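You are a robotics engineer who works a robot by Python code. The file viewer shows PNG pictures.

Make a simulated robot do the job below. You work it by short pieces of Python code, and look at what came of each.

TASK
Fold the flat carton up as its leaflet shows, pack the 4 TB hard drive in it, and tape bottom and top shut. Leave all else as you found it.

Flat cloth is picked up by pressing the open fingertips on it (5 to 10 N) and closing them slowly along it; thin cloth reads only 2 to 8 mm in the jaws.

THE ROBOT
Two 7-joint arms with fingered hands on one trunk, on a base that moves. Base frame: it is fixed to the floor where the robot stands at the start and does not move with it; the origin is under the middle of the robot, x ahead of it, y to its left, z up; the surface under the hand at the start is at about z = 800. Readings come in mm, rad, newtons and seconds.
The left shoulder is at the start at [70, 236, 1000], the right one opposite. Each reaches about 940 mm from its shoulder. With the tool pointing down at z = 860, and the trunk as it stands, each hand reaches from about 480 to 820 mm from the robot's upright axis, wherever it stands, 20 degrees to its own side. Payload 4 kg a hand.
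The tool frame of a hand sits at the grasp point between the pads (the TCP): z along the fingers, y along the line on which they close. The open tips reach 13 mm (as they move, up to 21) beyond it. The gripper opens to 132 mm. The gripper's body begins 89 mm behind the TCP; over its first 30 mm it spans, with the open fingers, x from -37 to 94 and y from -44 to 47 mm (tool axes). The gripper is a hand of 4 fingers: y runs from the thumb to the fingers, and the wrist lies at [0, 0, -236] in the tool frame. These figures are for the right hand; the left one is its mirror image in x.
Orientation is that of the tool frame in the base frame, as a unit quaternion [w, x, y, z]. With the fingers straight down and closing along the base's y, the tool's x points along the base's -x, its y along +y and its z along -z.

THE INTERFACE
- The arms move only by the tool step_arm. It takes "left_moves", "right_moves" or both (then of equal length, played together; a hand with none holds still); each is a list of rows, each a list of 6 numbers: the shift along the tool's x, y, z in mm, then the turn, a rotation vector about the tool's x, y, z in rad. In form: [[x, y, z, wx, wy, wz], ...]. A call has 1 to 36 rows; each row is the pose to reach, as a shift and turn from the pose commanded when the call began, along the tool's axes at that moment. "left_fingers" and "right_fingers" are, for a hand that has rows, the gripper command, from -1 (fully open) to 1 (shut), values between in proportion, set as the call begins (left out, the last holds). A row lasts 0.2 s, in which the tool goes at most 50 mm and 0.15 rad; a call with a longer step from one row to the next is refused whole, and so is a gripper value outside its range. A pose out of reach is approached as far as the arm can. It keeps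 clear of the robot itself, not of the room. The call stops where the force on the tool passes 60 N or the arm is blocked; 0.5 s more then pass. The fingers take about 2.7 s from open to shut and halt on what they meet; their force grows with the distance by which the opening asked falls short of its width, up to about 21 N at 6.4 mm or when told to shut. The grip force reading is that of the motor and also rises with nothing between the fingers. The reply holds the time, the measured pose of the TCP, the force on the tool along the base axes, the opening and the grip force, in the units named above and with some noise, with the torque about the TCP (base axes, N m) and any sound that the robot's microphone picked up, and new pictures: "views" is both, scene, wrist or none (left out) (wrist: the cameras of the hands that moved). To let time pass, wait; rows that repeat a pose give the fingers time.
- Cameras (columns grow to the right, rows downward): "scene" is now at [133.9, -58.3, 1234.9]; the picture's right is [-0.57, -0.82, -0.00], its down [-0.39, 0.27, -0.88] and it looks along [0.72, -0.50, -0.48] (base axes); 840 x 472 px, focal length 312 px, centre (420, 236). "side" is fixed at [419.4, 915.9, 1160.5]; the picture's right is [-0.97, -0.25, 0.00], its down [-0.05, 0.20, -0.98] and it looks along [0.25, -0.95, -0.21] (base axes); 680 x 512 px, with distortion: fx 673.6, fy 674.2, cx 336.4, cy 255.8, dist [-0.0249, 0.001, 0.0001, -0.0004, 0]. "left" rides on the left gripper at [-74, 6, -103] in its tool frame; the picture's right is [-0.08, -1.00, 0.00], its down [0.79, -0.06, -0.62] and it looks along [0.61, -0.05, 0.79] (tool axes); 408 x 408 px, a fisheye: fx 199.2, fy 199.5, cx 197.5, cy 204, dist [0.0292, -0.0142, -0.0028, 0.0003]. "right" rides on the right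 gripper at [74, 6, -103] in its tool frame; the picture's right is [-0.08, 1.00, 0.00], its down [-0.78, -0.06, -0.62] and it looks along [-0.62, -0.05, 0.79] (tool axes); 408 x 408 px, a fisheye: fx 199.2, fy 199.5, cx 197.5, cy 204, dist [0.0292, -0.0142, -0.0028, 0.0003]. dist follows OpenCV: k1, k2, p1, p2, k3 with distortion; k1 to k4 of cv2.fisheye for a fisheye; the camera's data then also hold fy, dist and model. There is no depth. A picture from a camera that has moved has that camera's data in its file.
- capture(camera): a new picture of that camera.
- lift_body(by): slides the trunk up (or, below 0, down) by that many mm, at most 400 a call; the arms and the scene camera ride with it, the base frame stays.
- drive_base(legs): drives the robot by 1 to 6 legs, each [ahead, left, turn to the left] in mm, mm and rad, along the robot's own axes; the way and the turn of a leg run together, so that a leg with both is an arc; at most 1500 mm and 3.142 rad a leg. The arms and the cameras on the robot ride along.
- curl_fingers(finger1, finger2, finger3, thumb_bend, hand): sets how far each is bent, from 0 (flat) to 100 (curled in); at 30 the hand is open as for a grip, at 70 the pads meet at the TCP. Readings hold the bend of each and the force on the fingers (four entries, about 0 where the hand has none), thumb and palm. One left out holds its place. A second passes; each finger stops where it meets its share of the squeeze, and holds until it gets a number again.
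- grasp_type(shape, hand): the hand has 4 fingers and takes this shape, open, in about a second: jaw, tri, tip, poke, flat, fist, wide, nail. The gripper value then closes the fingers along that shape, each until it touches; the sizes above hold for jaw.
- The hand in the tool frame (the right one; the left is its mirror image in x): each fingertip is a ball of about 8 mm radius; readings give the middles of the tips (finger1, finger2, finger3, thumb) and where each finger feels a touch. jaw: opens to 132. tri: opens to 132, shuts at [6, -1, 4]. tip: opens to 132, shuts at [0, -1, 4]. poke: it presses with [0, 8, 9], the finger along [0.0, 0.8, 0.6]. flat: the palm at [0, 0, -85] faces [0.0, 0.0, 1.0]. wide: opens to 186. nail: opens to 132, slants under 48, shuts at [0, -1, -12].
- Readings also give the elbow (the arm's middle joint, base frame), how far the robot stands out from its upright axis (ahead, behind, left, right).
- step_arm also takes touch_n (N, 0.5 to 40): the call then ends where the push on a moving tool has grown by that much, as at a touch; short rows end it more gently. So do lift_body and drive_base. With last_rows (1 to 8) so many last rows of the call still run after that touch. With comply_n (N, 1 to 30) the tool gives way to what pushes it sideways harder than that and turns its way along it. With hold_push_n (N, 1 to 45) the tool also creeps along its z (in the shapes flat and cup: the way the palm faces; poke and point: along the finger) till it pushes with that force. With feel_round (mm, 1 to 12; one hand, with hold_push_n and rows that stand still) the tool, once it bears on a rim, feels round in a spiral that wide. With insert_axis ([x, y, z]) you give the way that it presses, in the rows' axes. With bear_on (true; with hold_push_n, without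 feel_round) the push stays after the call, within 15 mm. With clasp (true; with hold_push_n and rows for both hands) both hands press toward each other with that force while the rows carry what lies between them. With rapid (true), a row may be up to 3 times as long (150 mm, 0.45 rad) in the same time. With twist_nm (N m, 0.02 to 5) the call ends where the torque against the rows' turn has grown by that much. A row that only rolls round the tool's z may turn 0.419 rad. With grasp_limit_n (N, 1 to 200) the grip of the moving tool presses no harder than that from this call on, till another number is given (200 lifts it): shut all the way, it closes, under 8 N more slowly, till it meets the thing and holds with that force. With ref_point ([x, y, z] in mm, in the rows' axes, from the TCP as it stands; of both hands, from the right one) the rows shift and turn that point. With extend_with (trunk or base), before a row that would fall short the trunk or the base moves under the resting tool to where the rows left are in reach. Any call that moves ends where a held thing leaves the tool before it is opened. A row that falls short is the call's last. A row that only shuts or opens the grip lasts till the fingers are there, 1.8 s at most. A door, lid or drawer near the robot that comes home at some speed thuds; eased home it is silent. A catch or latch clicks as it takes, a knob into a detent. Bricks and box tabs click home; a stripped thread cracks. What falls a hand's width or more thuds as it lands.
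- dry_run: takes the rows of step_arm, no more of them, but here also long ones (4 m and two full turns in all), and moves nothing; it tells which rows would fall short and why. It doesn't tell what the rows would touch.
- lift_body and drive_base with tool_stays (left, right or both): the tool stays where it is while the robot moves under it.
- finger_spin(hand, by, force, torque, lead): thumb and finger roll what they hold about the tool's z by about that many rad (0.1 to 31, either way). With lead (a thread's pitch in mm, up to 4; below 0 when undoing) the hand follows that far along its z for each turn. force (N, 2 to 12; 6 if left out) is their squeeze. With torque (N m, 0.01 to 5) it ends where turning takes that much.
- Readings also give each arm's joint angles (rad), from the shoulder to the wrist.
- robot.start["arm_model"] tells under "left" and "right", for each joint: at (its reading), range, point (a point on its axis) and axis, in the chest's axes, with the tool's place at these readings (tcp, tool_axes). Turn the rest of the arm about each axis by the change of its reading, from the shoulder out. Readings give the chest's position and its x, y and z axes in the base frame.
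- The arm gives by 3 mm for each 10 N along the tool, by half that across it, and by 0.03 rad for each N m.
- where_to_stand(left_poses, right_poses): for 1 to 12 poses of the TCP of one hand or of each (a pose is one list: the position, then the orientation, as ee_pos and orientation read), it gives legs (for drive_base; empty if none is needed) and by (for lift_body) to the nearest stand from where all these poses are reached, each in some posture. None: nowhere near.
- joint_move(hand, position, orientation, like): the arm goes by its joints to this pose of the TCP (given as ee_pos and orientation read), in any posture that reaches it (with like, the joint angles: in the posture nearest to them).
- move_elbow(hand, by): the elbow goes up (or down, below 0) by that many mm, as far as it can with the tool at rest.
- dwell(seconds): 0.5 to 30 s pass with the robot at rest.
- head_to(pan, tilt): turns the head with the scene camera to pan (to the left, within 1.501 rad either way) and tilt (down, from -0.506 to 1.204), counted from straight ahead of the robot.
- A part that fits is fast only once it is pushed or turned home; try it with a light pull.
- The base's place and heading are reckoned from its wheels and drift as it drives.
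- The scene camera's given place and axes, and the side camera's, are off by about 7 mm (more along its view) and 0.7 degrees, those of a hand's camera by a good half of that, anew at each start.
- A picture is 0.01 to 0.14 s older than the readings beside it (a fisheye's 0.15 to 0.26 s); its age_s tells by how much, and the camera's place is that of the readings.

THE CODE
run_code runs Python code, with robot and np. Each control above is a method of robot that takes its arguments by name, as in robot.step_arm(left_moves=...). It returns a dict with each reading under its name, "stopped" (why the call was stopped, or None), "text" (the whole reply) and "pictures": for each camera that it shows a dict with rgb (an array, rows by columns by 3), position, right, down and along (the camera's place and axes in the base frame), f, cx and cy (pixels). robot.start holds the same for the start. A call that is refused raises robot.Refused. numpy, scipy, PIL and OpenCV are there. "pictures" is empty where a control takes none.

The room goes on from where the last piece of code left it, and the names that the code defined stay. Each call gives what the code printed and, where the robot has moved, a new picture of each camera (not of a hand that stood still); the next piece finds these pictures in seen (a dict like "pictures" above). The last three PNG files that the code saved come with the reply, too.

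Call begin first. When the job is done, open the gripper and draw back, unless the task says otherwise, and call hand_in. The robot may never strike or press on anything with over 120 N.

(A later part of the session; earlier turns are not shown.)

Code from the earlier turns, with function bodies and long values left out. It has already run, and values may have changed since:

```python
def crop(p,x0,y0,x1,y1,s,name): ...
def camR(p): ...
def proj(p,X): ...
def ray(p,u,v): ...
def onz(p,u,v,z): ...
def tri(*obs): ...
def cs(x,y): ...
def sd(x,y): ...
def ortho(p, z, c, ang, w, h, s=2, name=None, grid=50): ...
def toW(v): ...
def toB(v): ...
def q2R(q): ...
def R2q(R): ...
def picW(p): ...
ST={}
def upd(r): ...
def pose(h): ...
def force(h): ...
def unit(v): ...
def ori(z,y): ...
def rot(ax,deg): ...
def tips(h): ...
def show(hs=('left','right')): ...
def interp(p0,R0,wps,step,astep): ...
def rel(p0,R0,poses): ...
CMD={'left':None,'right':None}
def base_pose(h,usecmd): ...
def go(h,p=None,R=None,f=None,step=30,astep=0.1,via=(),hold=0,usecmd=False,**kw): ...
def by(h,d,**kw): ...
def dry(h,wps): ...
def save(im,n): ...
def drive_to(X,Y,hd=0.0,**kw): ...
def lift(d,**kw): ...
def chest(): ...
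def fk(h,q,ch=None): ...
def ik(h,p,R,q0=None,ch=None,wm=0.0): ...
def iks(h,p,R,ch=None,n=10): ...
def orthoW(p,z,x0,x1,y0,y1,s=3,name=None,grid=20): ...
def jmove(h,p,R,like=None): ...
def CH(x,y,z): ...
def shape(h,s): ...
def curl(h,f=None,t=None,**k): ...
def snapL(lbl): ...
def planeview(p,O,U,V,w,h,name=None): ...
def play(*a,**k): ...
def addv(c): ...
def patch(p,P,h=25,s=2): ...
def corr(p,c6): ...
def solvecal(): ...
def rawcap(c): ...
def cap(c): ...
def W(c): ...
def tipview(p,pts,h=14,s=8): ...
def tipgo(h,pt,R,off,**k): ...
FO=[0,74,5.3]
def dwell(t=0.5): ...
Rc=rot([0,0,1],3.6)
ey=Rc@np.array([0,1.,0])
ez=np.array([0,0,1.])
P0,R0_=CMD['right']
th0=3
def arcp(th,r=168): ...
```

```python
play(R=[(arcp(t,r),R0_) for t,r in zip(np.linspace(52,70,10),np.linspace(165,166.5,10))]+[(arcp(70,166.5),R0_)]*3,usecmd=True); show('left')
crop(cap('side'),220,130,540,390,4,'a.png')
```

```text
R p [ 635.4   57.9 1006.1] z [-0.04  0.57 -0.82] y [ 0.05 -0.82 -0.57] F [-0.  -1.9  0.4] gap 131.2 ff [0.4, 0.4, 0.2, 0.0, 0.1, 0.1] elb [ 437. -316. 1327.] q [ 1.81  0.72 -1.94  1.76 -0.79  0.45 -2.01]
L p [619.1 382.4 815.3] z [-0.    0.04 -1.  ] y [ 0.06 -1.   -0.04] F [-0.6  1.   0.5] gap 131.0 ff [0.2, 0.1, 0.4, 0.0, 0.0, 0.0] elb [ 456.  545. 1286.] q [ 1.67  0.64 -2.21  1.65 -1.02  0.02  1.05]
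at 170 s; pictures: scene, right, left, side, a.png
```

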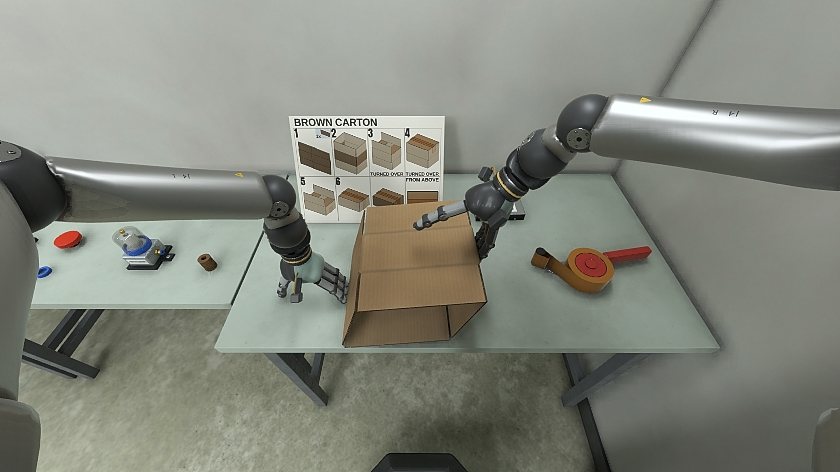

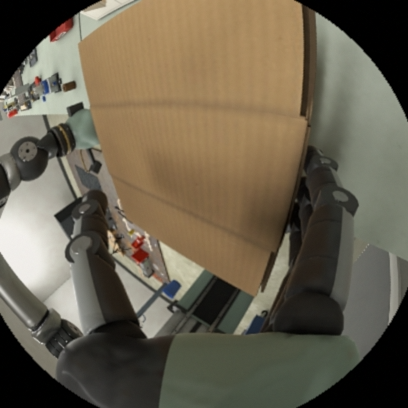

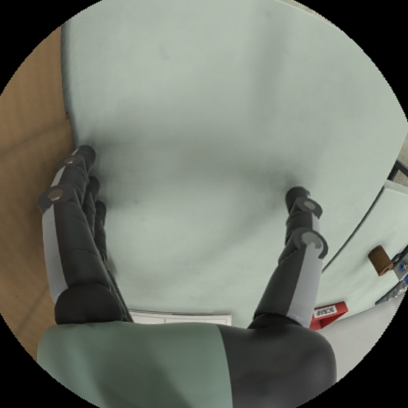

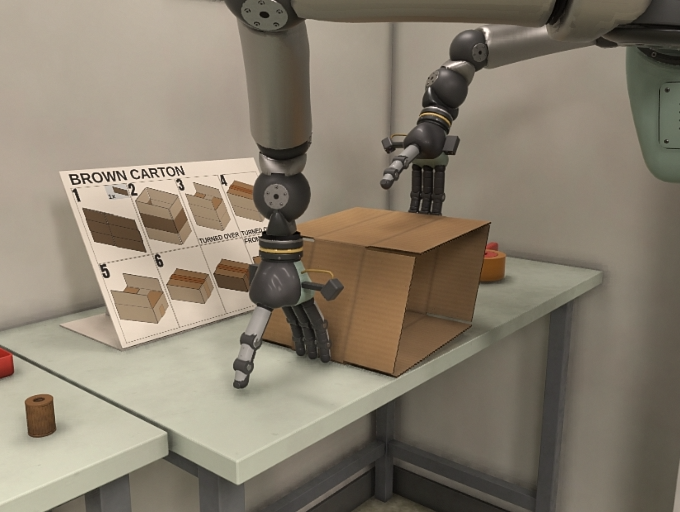

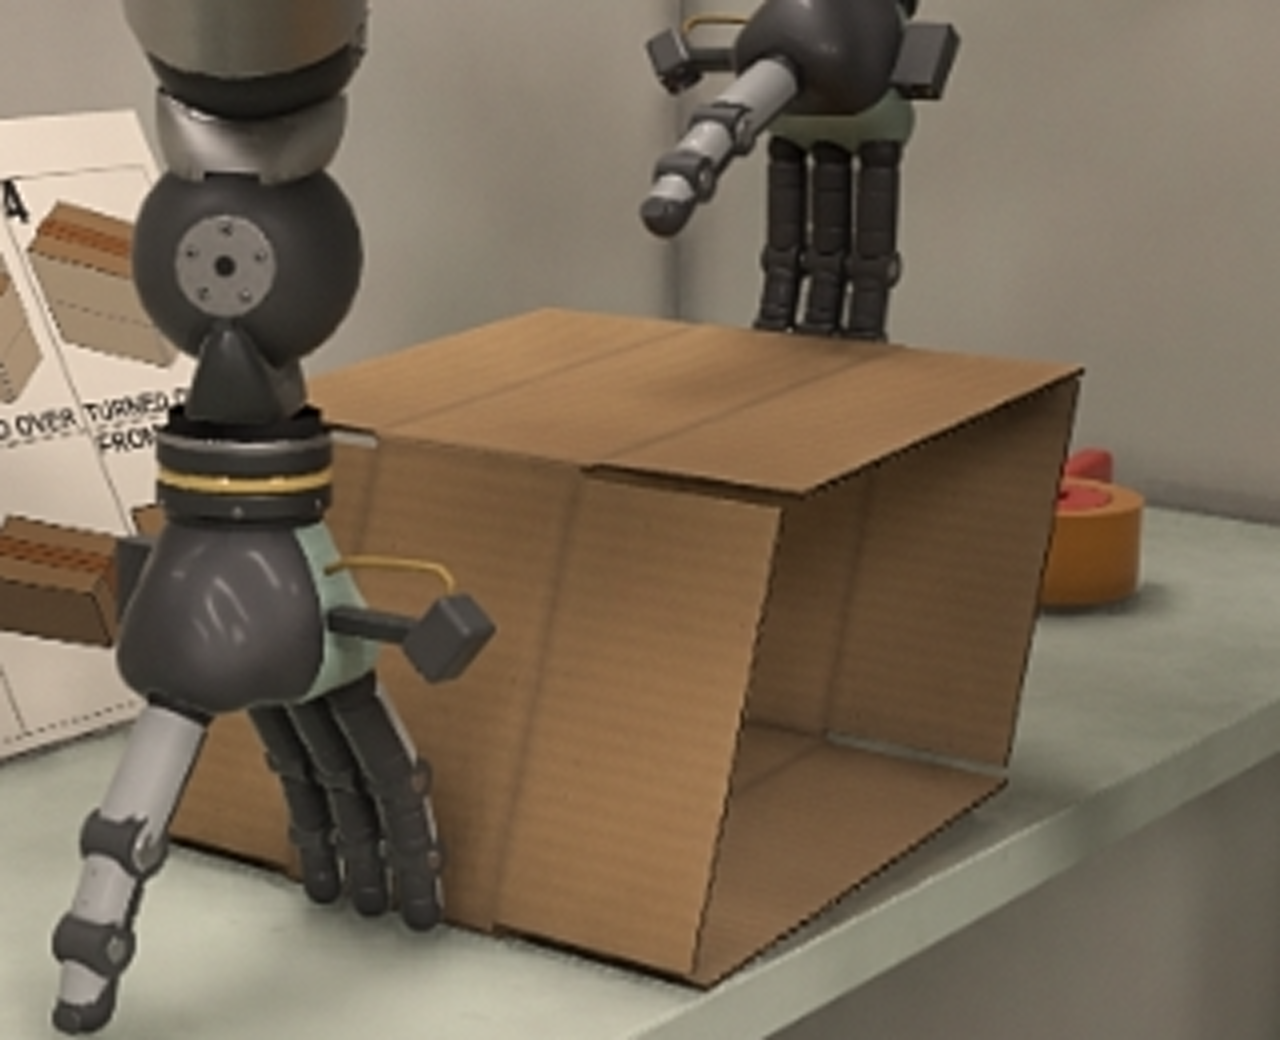

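```python
sc,sd_=W('scene'),W('side')
for n,a,b in[('BL',(343,347),(396.2,376.4)),('BR',(449,340),(471.4,325.1)),('TL',(357,312),(420.4,252.9)),('TR',(487,302),(490.6,222.4))]:
    print(n,tri((sc,*a),(sd_,*b)))
print(tips('right'))
def tiltR(d): return Rc@ori([0,np.sin(np.radians(d)),-np.cos(np.radians(d))],[0,-1,0])
p0,R0=CMD['right']; tp=p0+R0@FO
print(tp)
play(R=[(tp-tiltR(d)@FO,tiltR(d)) for d in np.linspace(33,16,12)]+[(tp-tiltR(16)@FO,tiltR(16))]*2,usecmd=True,touch_n=4); print(tips('right'))
crop(cap('side'),220,130,540,390,4,'a.png')
```

```text
BL (array([486.92, 290.35, 803.62]), [0.5, 0.5])
BR (array([500.26,  55.21, 815.78]), [1.1, 1.1])
TL (array([488.92, 234.68, 967.28]), [1.3, 1.3])
TR (array([504.84,  -3.05, 978.81]), [1.4, 1.4])
[[ 661.74    1.69  959.35]
 [ 638.57    0.44  959.98]
 [ 614.9    -0.69  959.87]
 [ 632.07  122.69 1046.15]]
[638.28  -0.01 957.51]
R p [634.3  69.9 984.9] z [-0.02  0.28 -0.96] y [ 0.06 -0.96 -0.28] F [-0.5 -1.2  0.1] gap 131.9 ff [0.9, 0.5, 0.2, 0.0, 0.0, 0.0] elb [ 472. -244. 1362.] q [ 1.89  0.47 -1.99  1.72 -0.98  0.34 -1.9 ]
[[ 661.78    2.1   958.6 ]
 [ 638.6     0.96  959.01]
 [ 615.9    -1.33  958.85]
 [ 629.01  143.69 1003.16]]
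at 174 s; pictures: scene, right, side, a.png
```

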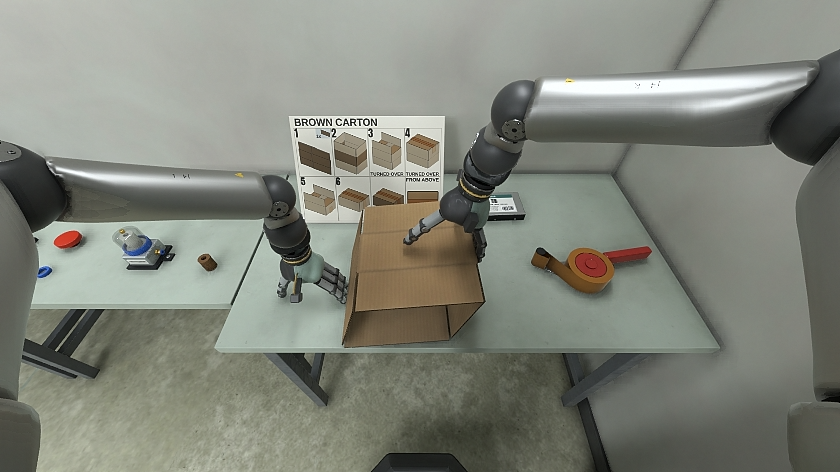

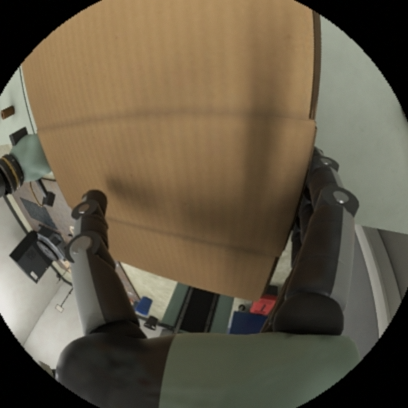

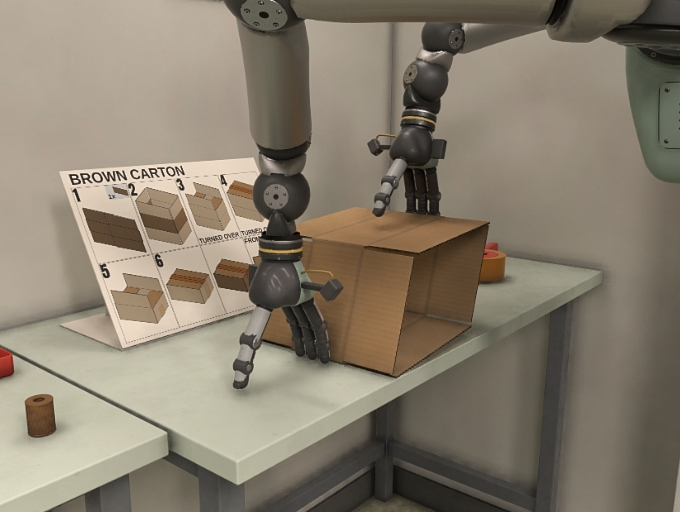

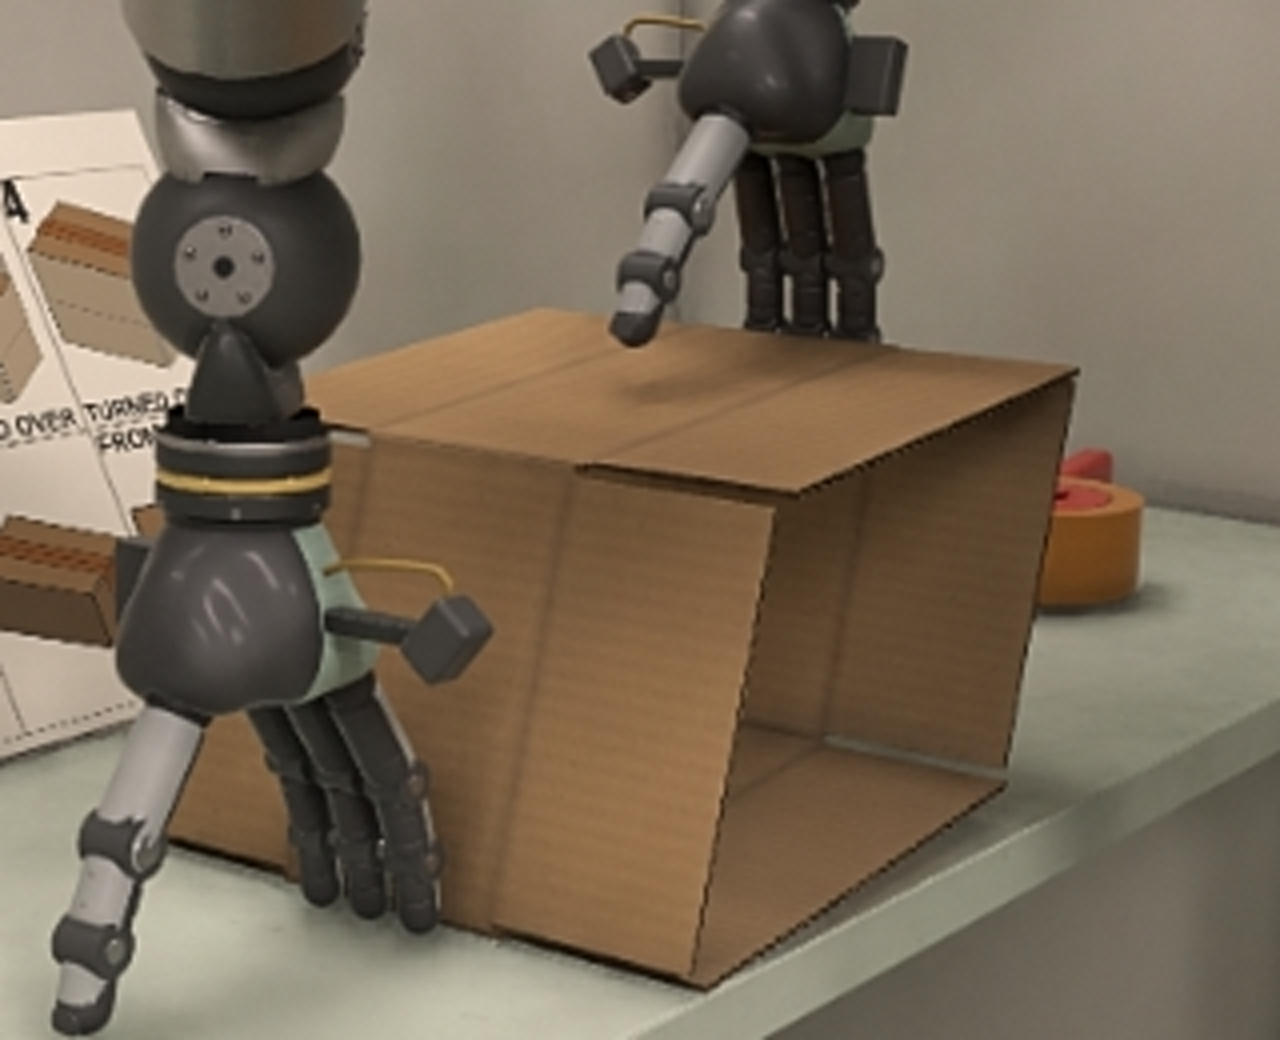

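```python
def rp(y,ztop,d=9):
    R=tiltR(d); tp=np.array([638.3,0,0])+ey*y+ez*(ztop-16.5); return (tp-R@FO,R)
p0,R0=CMD['right']
play(R=interp(p0,R0,[rp(0,974)],3,0.03),usecmd=True,quiet=True)
play(R=interp(*rp(0,974),[rp(12,970),rp(32,972),rp(55,973)],4,0.03)+[rp(55,973)]*2,usecmd=True,touch_n=10); show('left'); print(tips('right'))
crop(cap('side'),220,130,540,390,4,'a.png')
```

```text
R p [629.7 126.4 976.7] z [-0.01  0.17 -0.99] y [ 0.07 -0.98 -0.17] F [ 0.3 -1.8  0.2] gap 131.3 ff [1.0, 0.6, 0.0, 0.0, 1.3, 0.0] elb [ 491. -170. 1365.] q [ 1.88  0.25 -1.97  1.62 -1.06  0.32 -1.8 ]
L p [619.6 384.2 815.4] z [-0.    0.04 -1.  ] y [ 0.06 -1.   -0.04] F [-0.1  0.6 -0.5] gap 130.4 ff [1.4, 0.1, 0.6, 0.0, 0.0, 0.1] elb [ 456.  545. 1286.] q [ 1.67  0.64 -2.21  1.65 -1.02  0.02  1.05]
[[657.44  55.95 958.85]
 [634.26  54.86 959.12]
 [611.56  52.55 958.97]
 [624.31 201.77 986.13]]
at 180 s; pictures: scene, right, side, a.png
```

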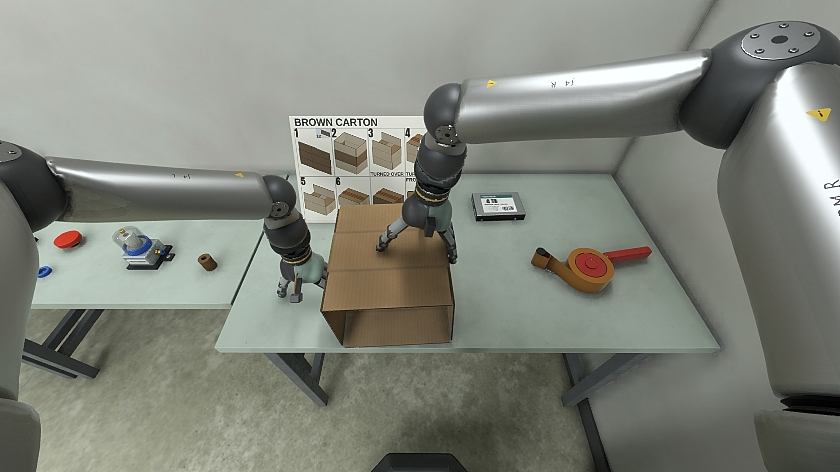

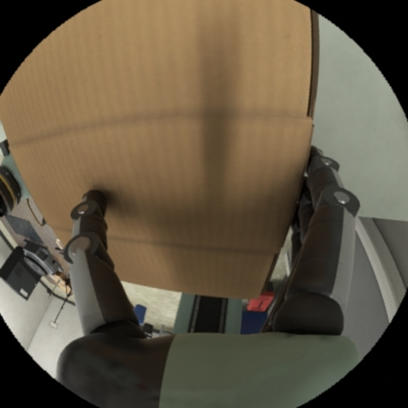

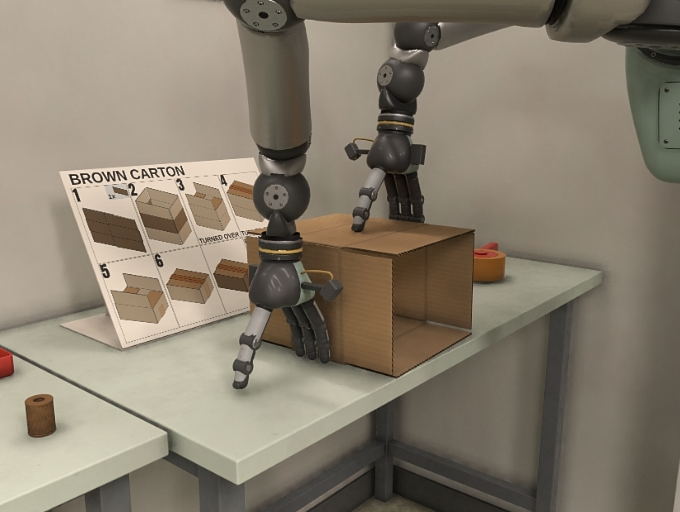

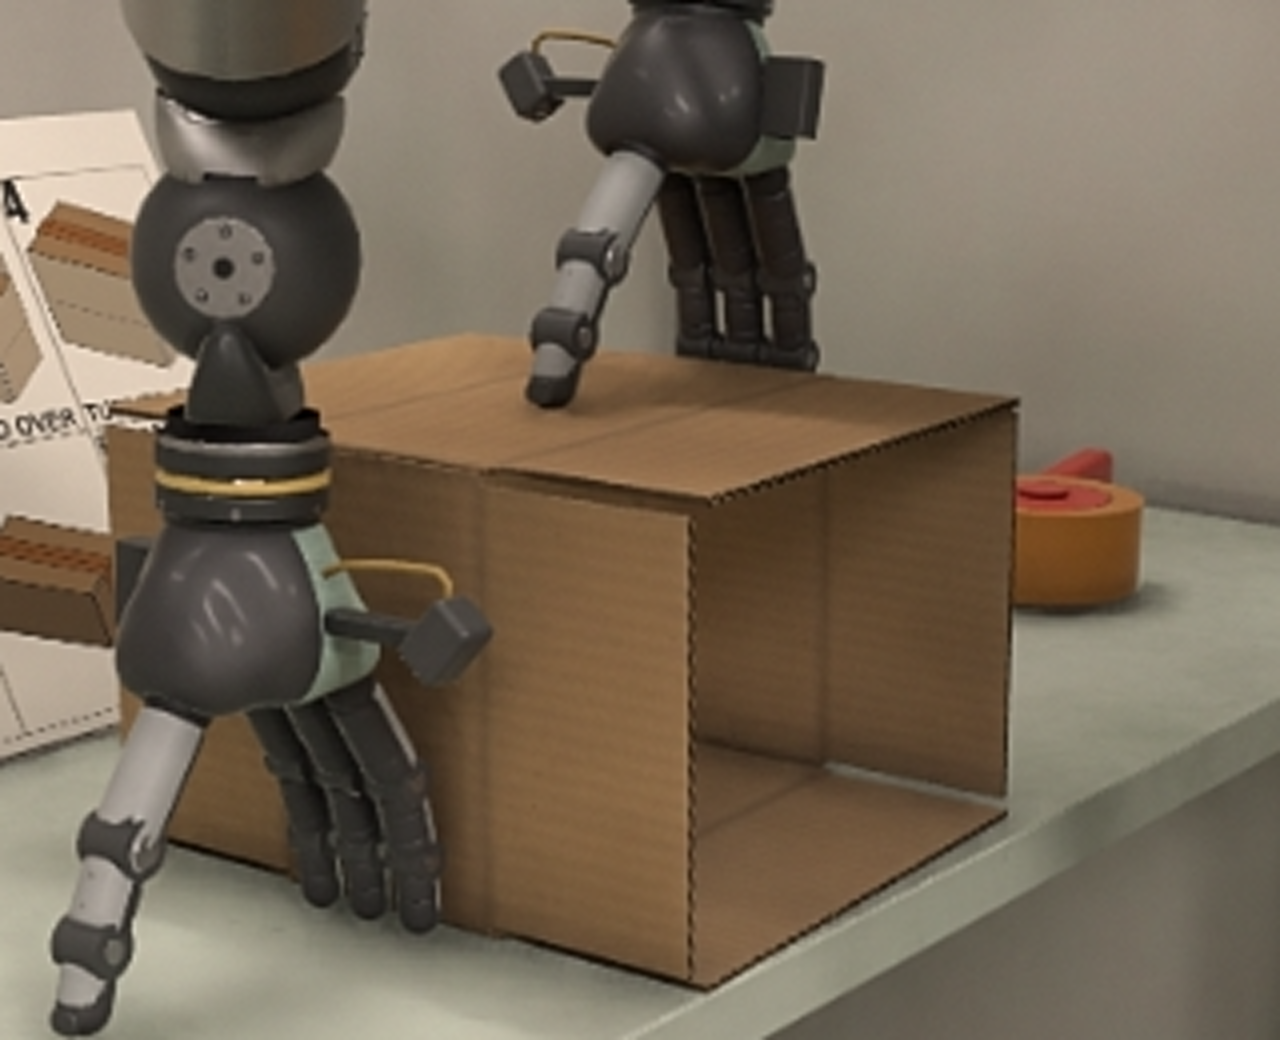

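```python
play(R=interp(*rp(55,973),[rp(75,971),rp(95,967)],4,0.03)+[rp(95,967)]*2,usecmd=True,touch_n=8); show('left'); print(tips('right'))
dwell(2)
crop(cap('scene'),260,170,540,370,4,'a.png')
play(R=interp(*pose('right'),[rp(75,975),rp(55,979),rp(10,979)],5,0.03)+[rp(10,979)]*2); 
crop(cap('scene'),260,170,540,370,4,'b.png')
```

```text
R p [629.  164.9 970.5] z [-0.    0.16 -0.99] y [ 0.06 -0.98 -0.16] F [ 0.3 -7.3  0.7] gap 131.9 ff [2.8, 2.1, 2.0, 0.0, 0.7, 0.1] elb [ 502. -134. 1360.] q [ 1.85  0.14 -1.96  1.54 -1.07  0.31 -1.76]
L p [619.  386.6 815.2] z [-0.    0.02 -1.  ] y [ 0.06 -1.   -0.02] F [-1.2  7.1 -1.3] gap 130.6 ff [1.4, 0.0, 0.1, 0.0, 0.0, 6.0] elb [ 451.  549. 1282.] q [ 1.67  0.66 -2.21  1.65 -1.01  0.02  1.03]
[[656.15  94.26 953.36]
 [634.07  91.62 952.92]
 [610.15  91.08 953.84]
 [624.12 241.25 980.19]]
R p [631.6  84.8 977.6] z [-0.02  0.16 -0.99] y [ 0.06 -0.98 -0.16] F [-0.   0.3  0.2] gap 131.4 ff [0.1, 0.0, 0.1, 0.0, 0.1, 0.0] elb [ 487. -200. 1371.] q [ 1.9   0.34 -2.01  1.67 -1.05  0.33 -1.84]
at 189 s; pictures: scene, right, side, a.png, b.png
```

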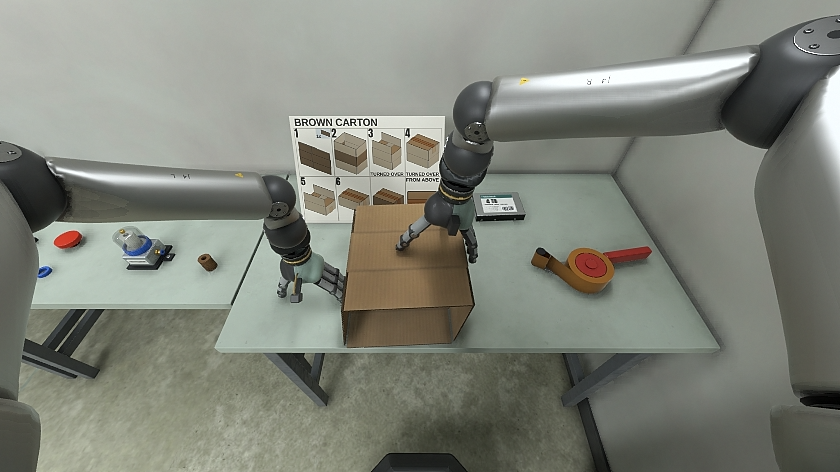

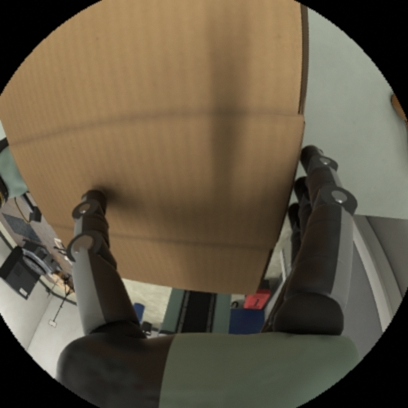

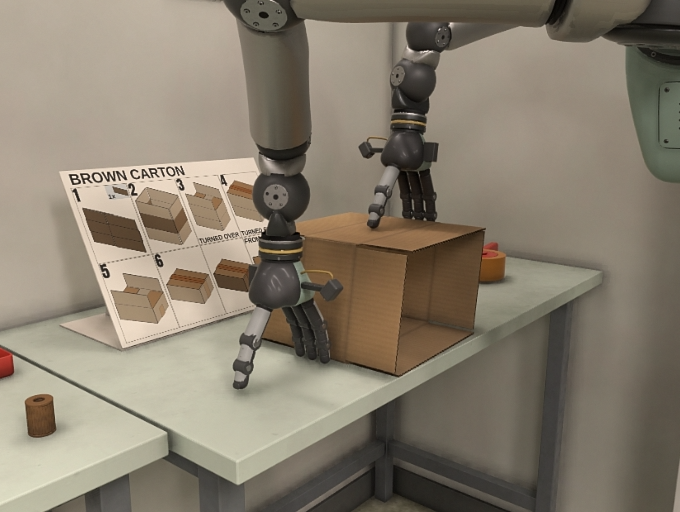

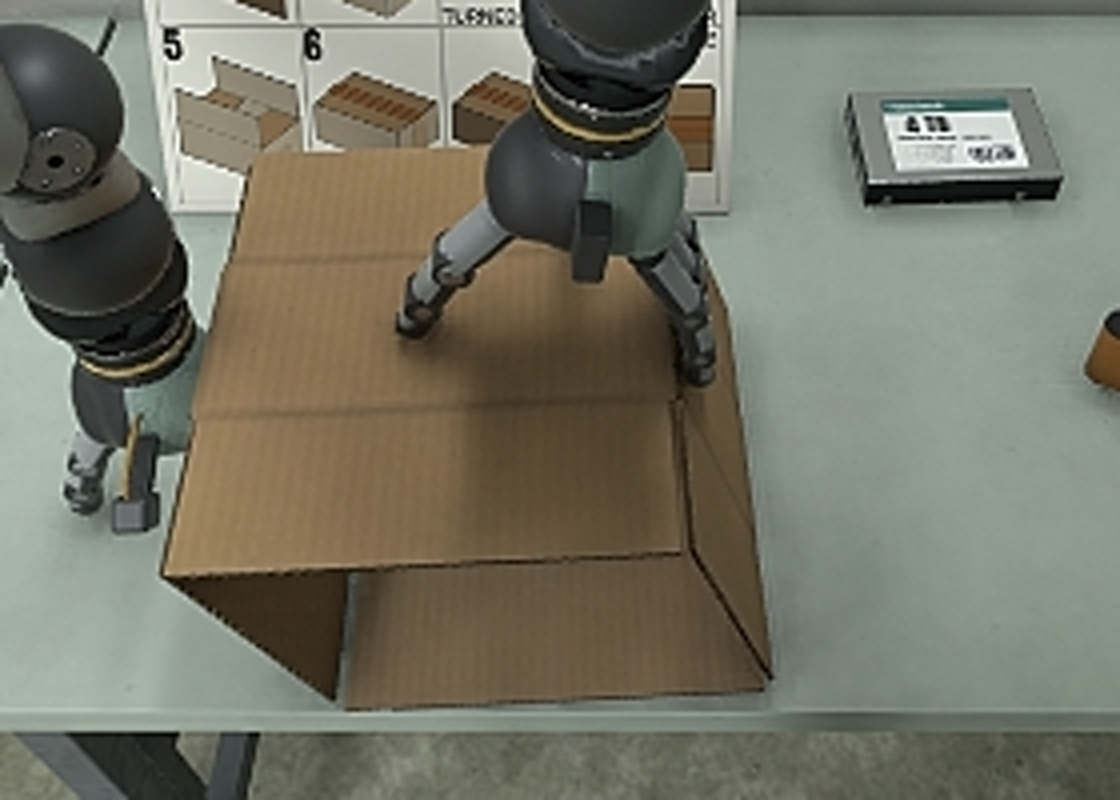

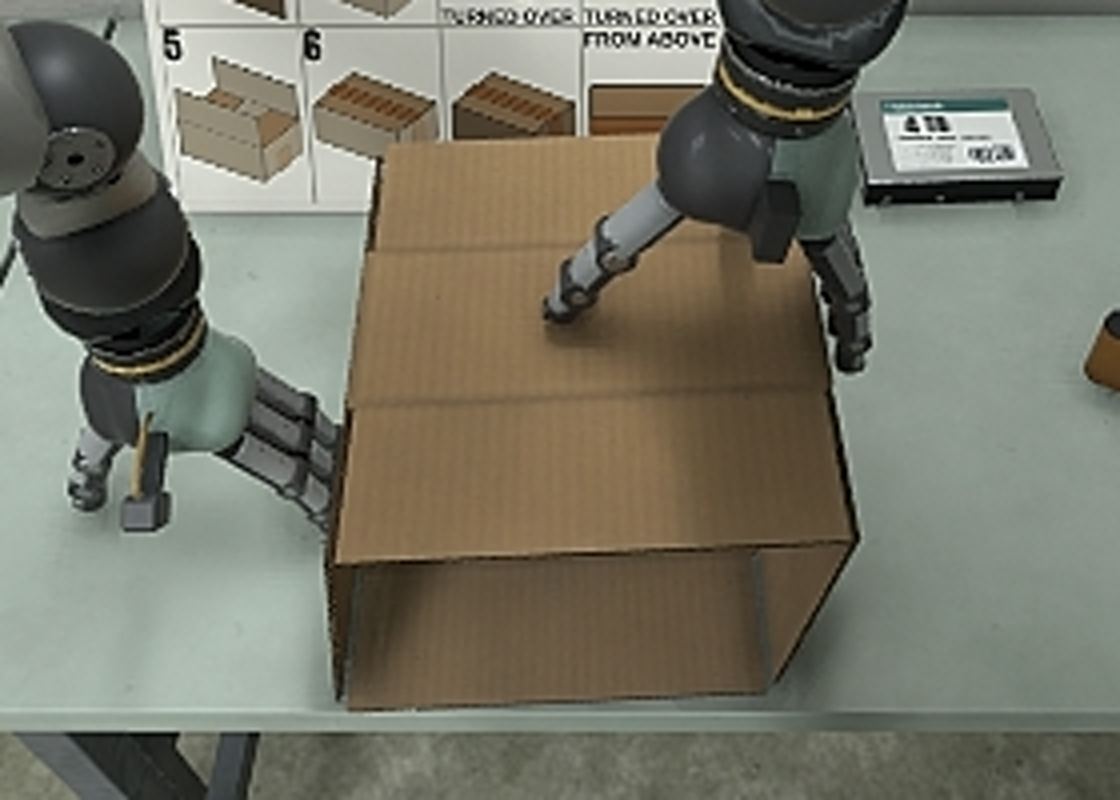

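```python
by('left',[0,40,10],step=15,quiet=True)
curl('left',0,0); dwell(1.0); print(ST['left_fingertips'])
FW=np.array(ST['left_fingertips'])[:3].mean(0)
Rl=Rc@ori([0,0.06,-1],[0,-1,0])
tipgo('left',[623,314,816],Rl,FW,step=10,quiet=True)
by('left',[0,0,-10],step=1,touch_n=2); print(tips('left'))
play(R=interp(*pose('right'),[rp(20,974),rp(55,973),rp(75,971),rp(95,967),rp(112,961),rp(126,955)],4,0.03)+[rp(126,955)]*2,touch_n=8); show('left'); print(tips('right'))
dwell(2)
crop(cap('scene'),260,170,540,370,4,'a.png')
```

```text
[[-23.1, 103.2, -12.7], [-0.3, 104.0, -14.3], [22.7, 102.6, -12.7], [-0.8, -93.6, -7.9]]
L p [616.9 416.6 799.5] z [-0.    0.05 -1.  ] y [ 0.06 -1.   -0.05] F [ 0.3 -0.3  1. ] gap 184.1 ff [0.3, 0.1, 0.3, 0.1, 0.0, 0.0] elb [ 442.  563. 1268.] q [ 1.62  0.71 -2.17  1.62 -1.04 -0.02  0.96]
[[599.98 311.67 806.63]
 [622.79 312.14 808.24]
 [645.66 314.99 806.76]
 [610.51 509.42 812.38]]
R p [631.2  84.2 978.6] z [-0.02  0.16 -0.99] y [ 0.06 -0.98 -0.16] F [-0.3  0.3 -0.7] gap 131.4 ff [0.1, 0.0, 0.1, 0.1, 0.0, 0.0] elb [ 484. -201. 1371.] q [ 1.91  0.34 -2.01  1.67 -1.05  0.33 -1.84]
STOPPED: stopped in row 2 (left hand): the held thing left the tool; the commanded pose is now the measured one
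L p [616.7 416.4 799.6] z [-0.    0.05 -1.  ] y [ 0.06 -1.   -0.05] F [-0.5 -0.   1.3] gap 184.2 ff [0.1, 0.1, 0.4, 0.1, 0.1, 0.0] elb [ 442.  563. 1268.] q [ 1.62  0.71 -2.17  1.62 -1.04 -0.02  0.96]
STOPPED: stopped in row 2 (left hand): the held thing left the tool; the commanded pose is now the measured one
[[659.19  13.85 961.26]
 [635.67  11.97 961.66]
 [612.76  11.34 962.15]
 [625.8  159.93 987.4 ]]
at 199 s; pictures: scene, left, side, a.png
```

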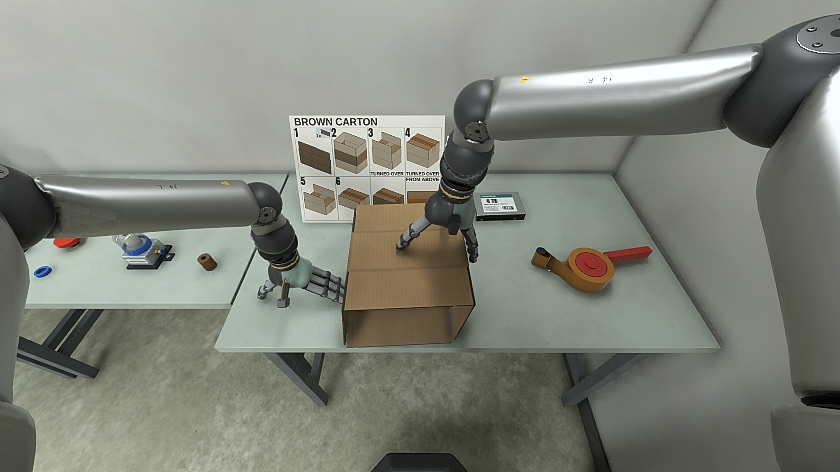

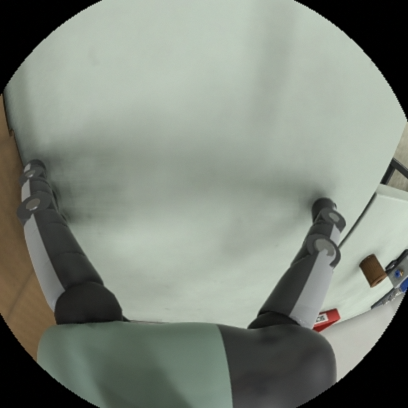

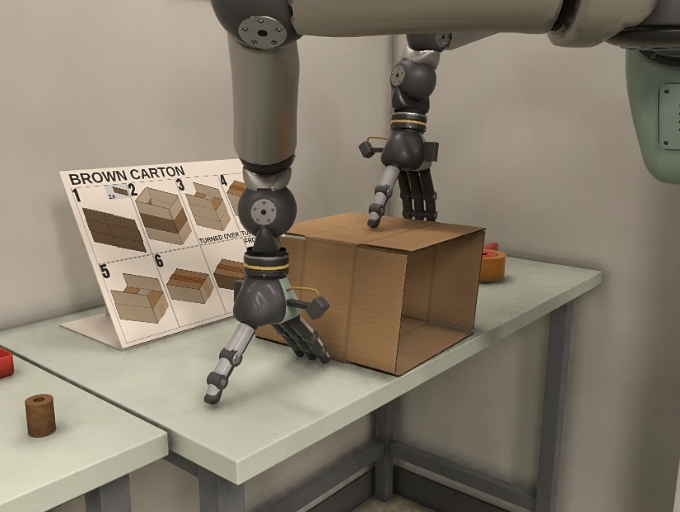

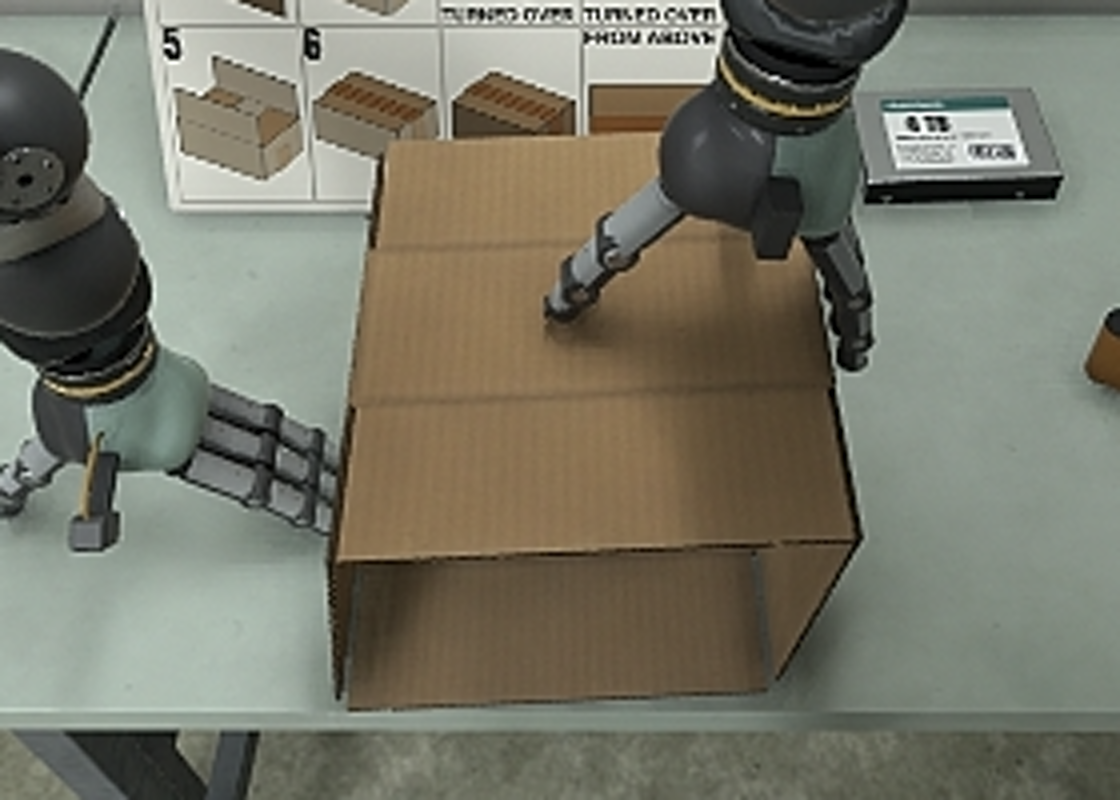

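```python
play(R=interp(*pose('right'),[rp(20,974),rp(55,973),rp(75,971),rp(95,967),rp(112,961),rp(126,955)],4,0.03)+[rp(126,955)]*2,touch_n=8); show('left'); print(tips('right'))
dwell(2)
crop(cap('scene'),260,170,540,370,4,'a.png')
```

```text
R p [627.1 196.2 955.7] z [-0.01  0.15 -0.99] y [ 0.06 -0.99 -0.15] F [-0.8 -5.4  1.3] gap 130.2 ff [2.3, 1.9, 1.4, 0.0, 0.4, 0.1] elb [ 501.  -97. 1347.] q [ 1.83  0.04 -1.97  1.45 -1.06  0.33 -1.74]
L p [616.2 417.7 798.9] z [-0.    0.04 -1.  ] y [ 0.06 -1.   -0.04] F [-0.5  4.8 -0.4] gap 184.4 ff [0.0, 0.1, 0.0, 0.1, 0.0, 0.1] elb [ 440.  570. 1266.] q [ 1.61  0.72 -2.17  1.62 -1.03 -0.02  0.95]
[[655.4  124.11 940.17]
 [631.22 123.1  939.41]
 [608.55 121.88 940.74]
 [622.05 271.9  963.48]]
at 208 s; pictures: scene, right, side, a.png
```

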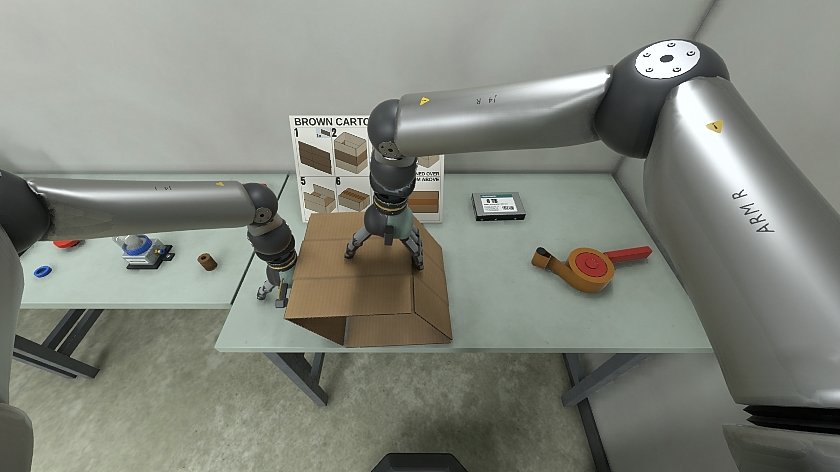

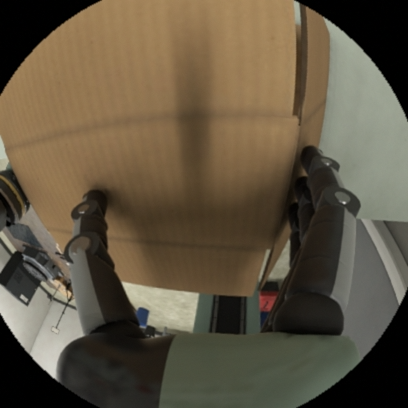

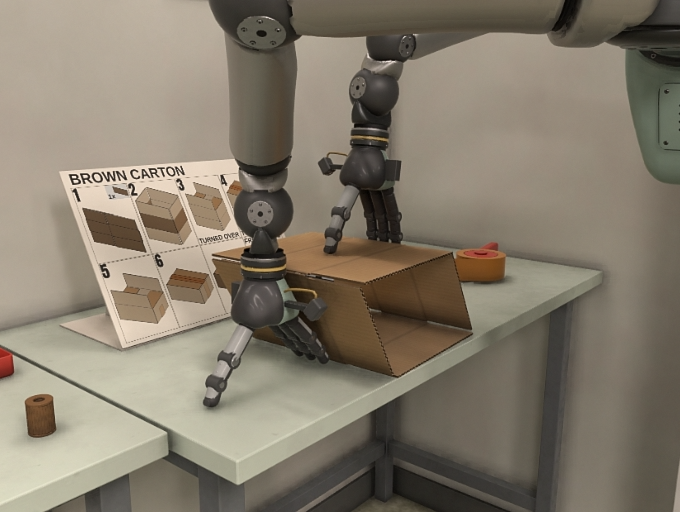

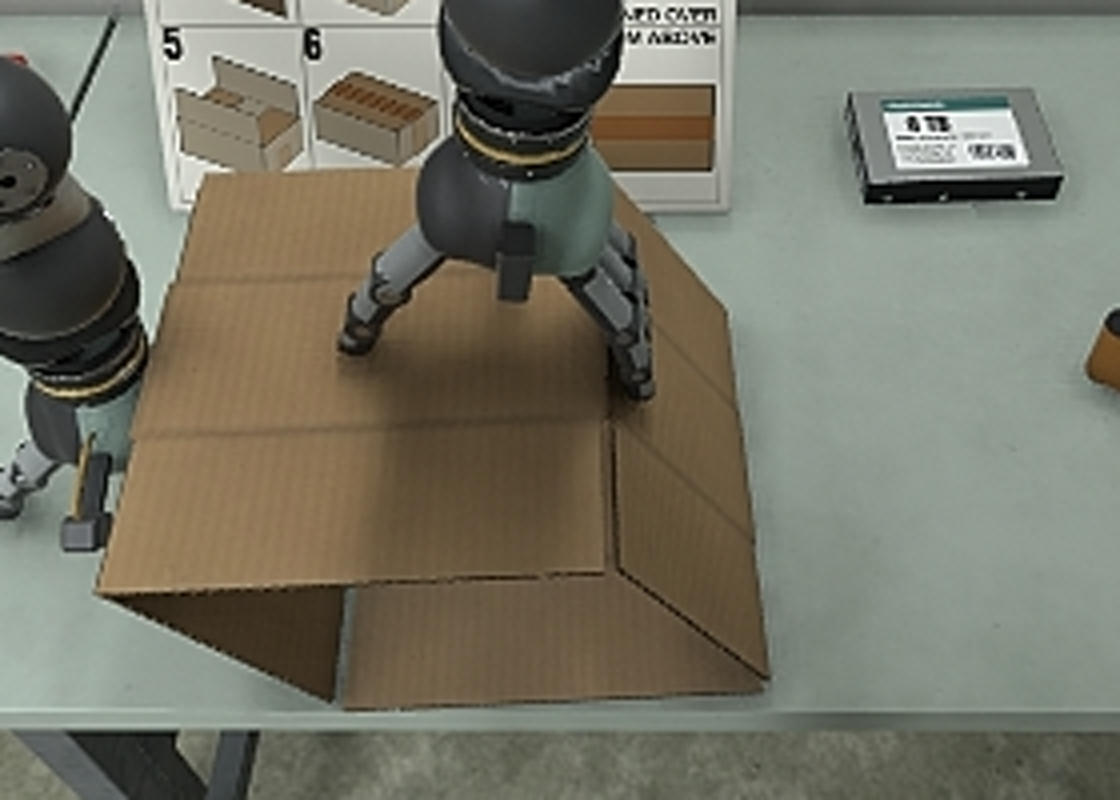

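```python
play(R=interp(*pose('right'),[rp(110,965),rp(90,973),rp(55,980),rp(20,985),rp(0,1050)],5,0.03)); 
by('left',[0,30,20],step=15,quiet=True); by('left',[-20,30,200],step=30,quiet=True,f=-1)
go('right',[600,-150,1080],tiltR(9),quiet=True)
dwell(3)
sc,sd_=cap('scene'),cap('side')
crop(sc,300,180,500,360,6,'a.png'); crop(sd_,240,200,500,390,5,'b.png')
```

```text
R p [ 634.    71.8 1047.3] z [-0.01  0.16 -0.99] y [ 0.06 -0.98 -0.16] F [-0.6  0.7  0. ] gap 131.8 ff [0.0, 0.1, 0.1, 0.0, 0.0, 0.0] elb [ 468. -215. 1406.] q [ 2.03  0.38 -1.96  1.69 -1.14  0.45 -1.86]
at 227 s; pictures: scene, right, left, side, a.png, b.png
```

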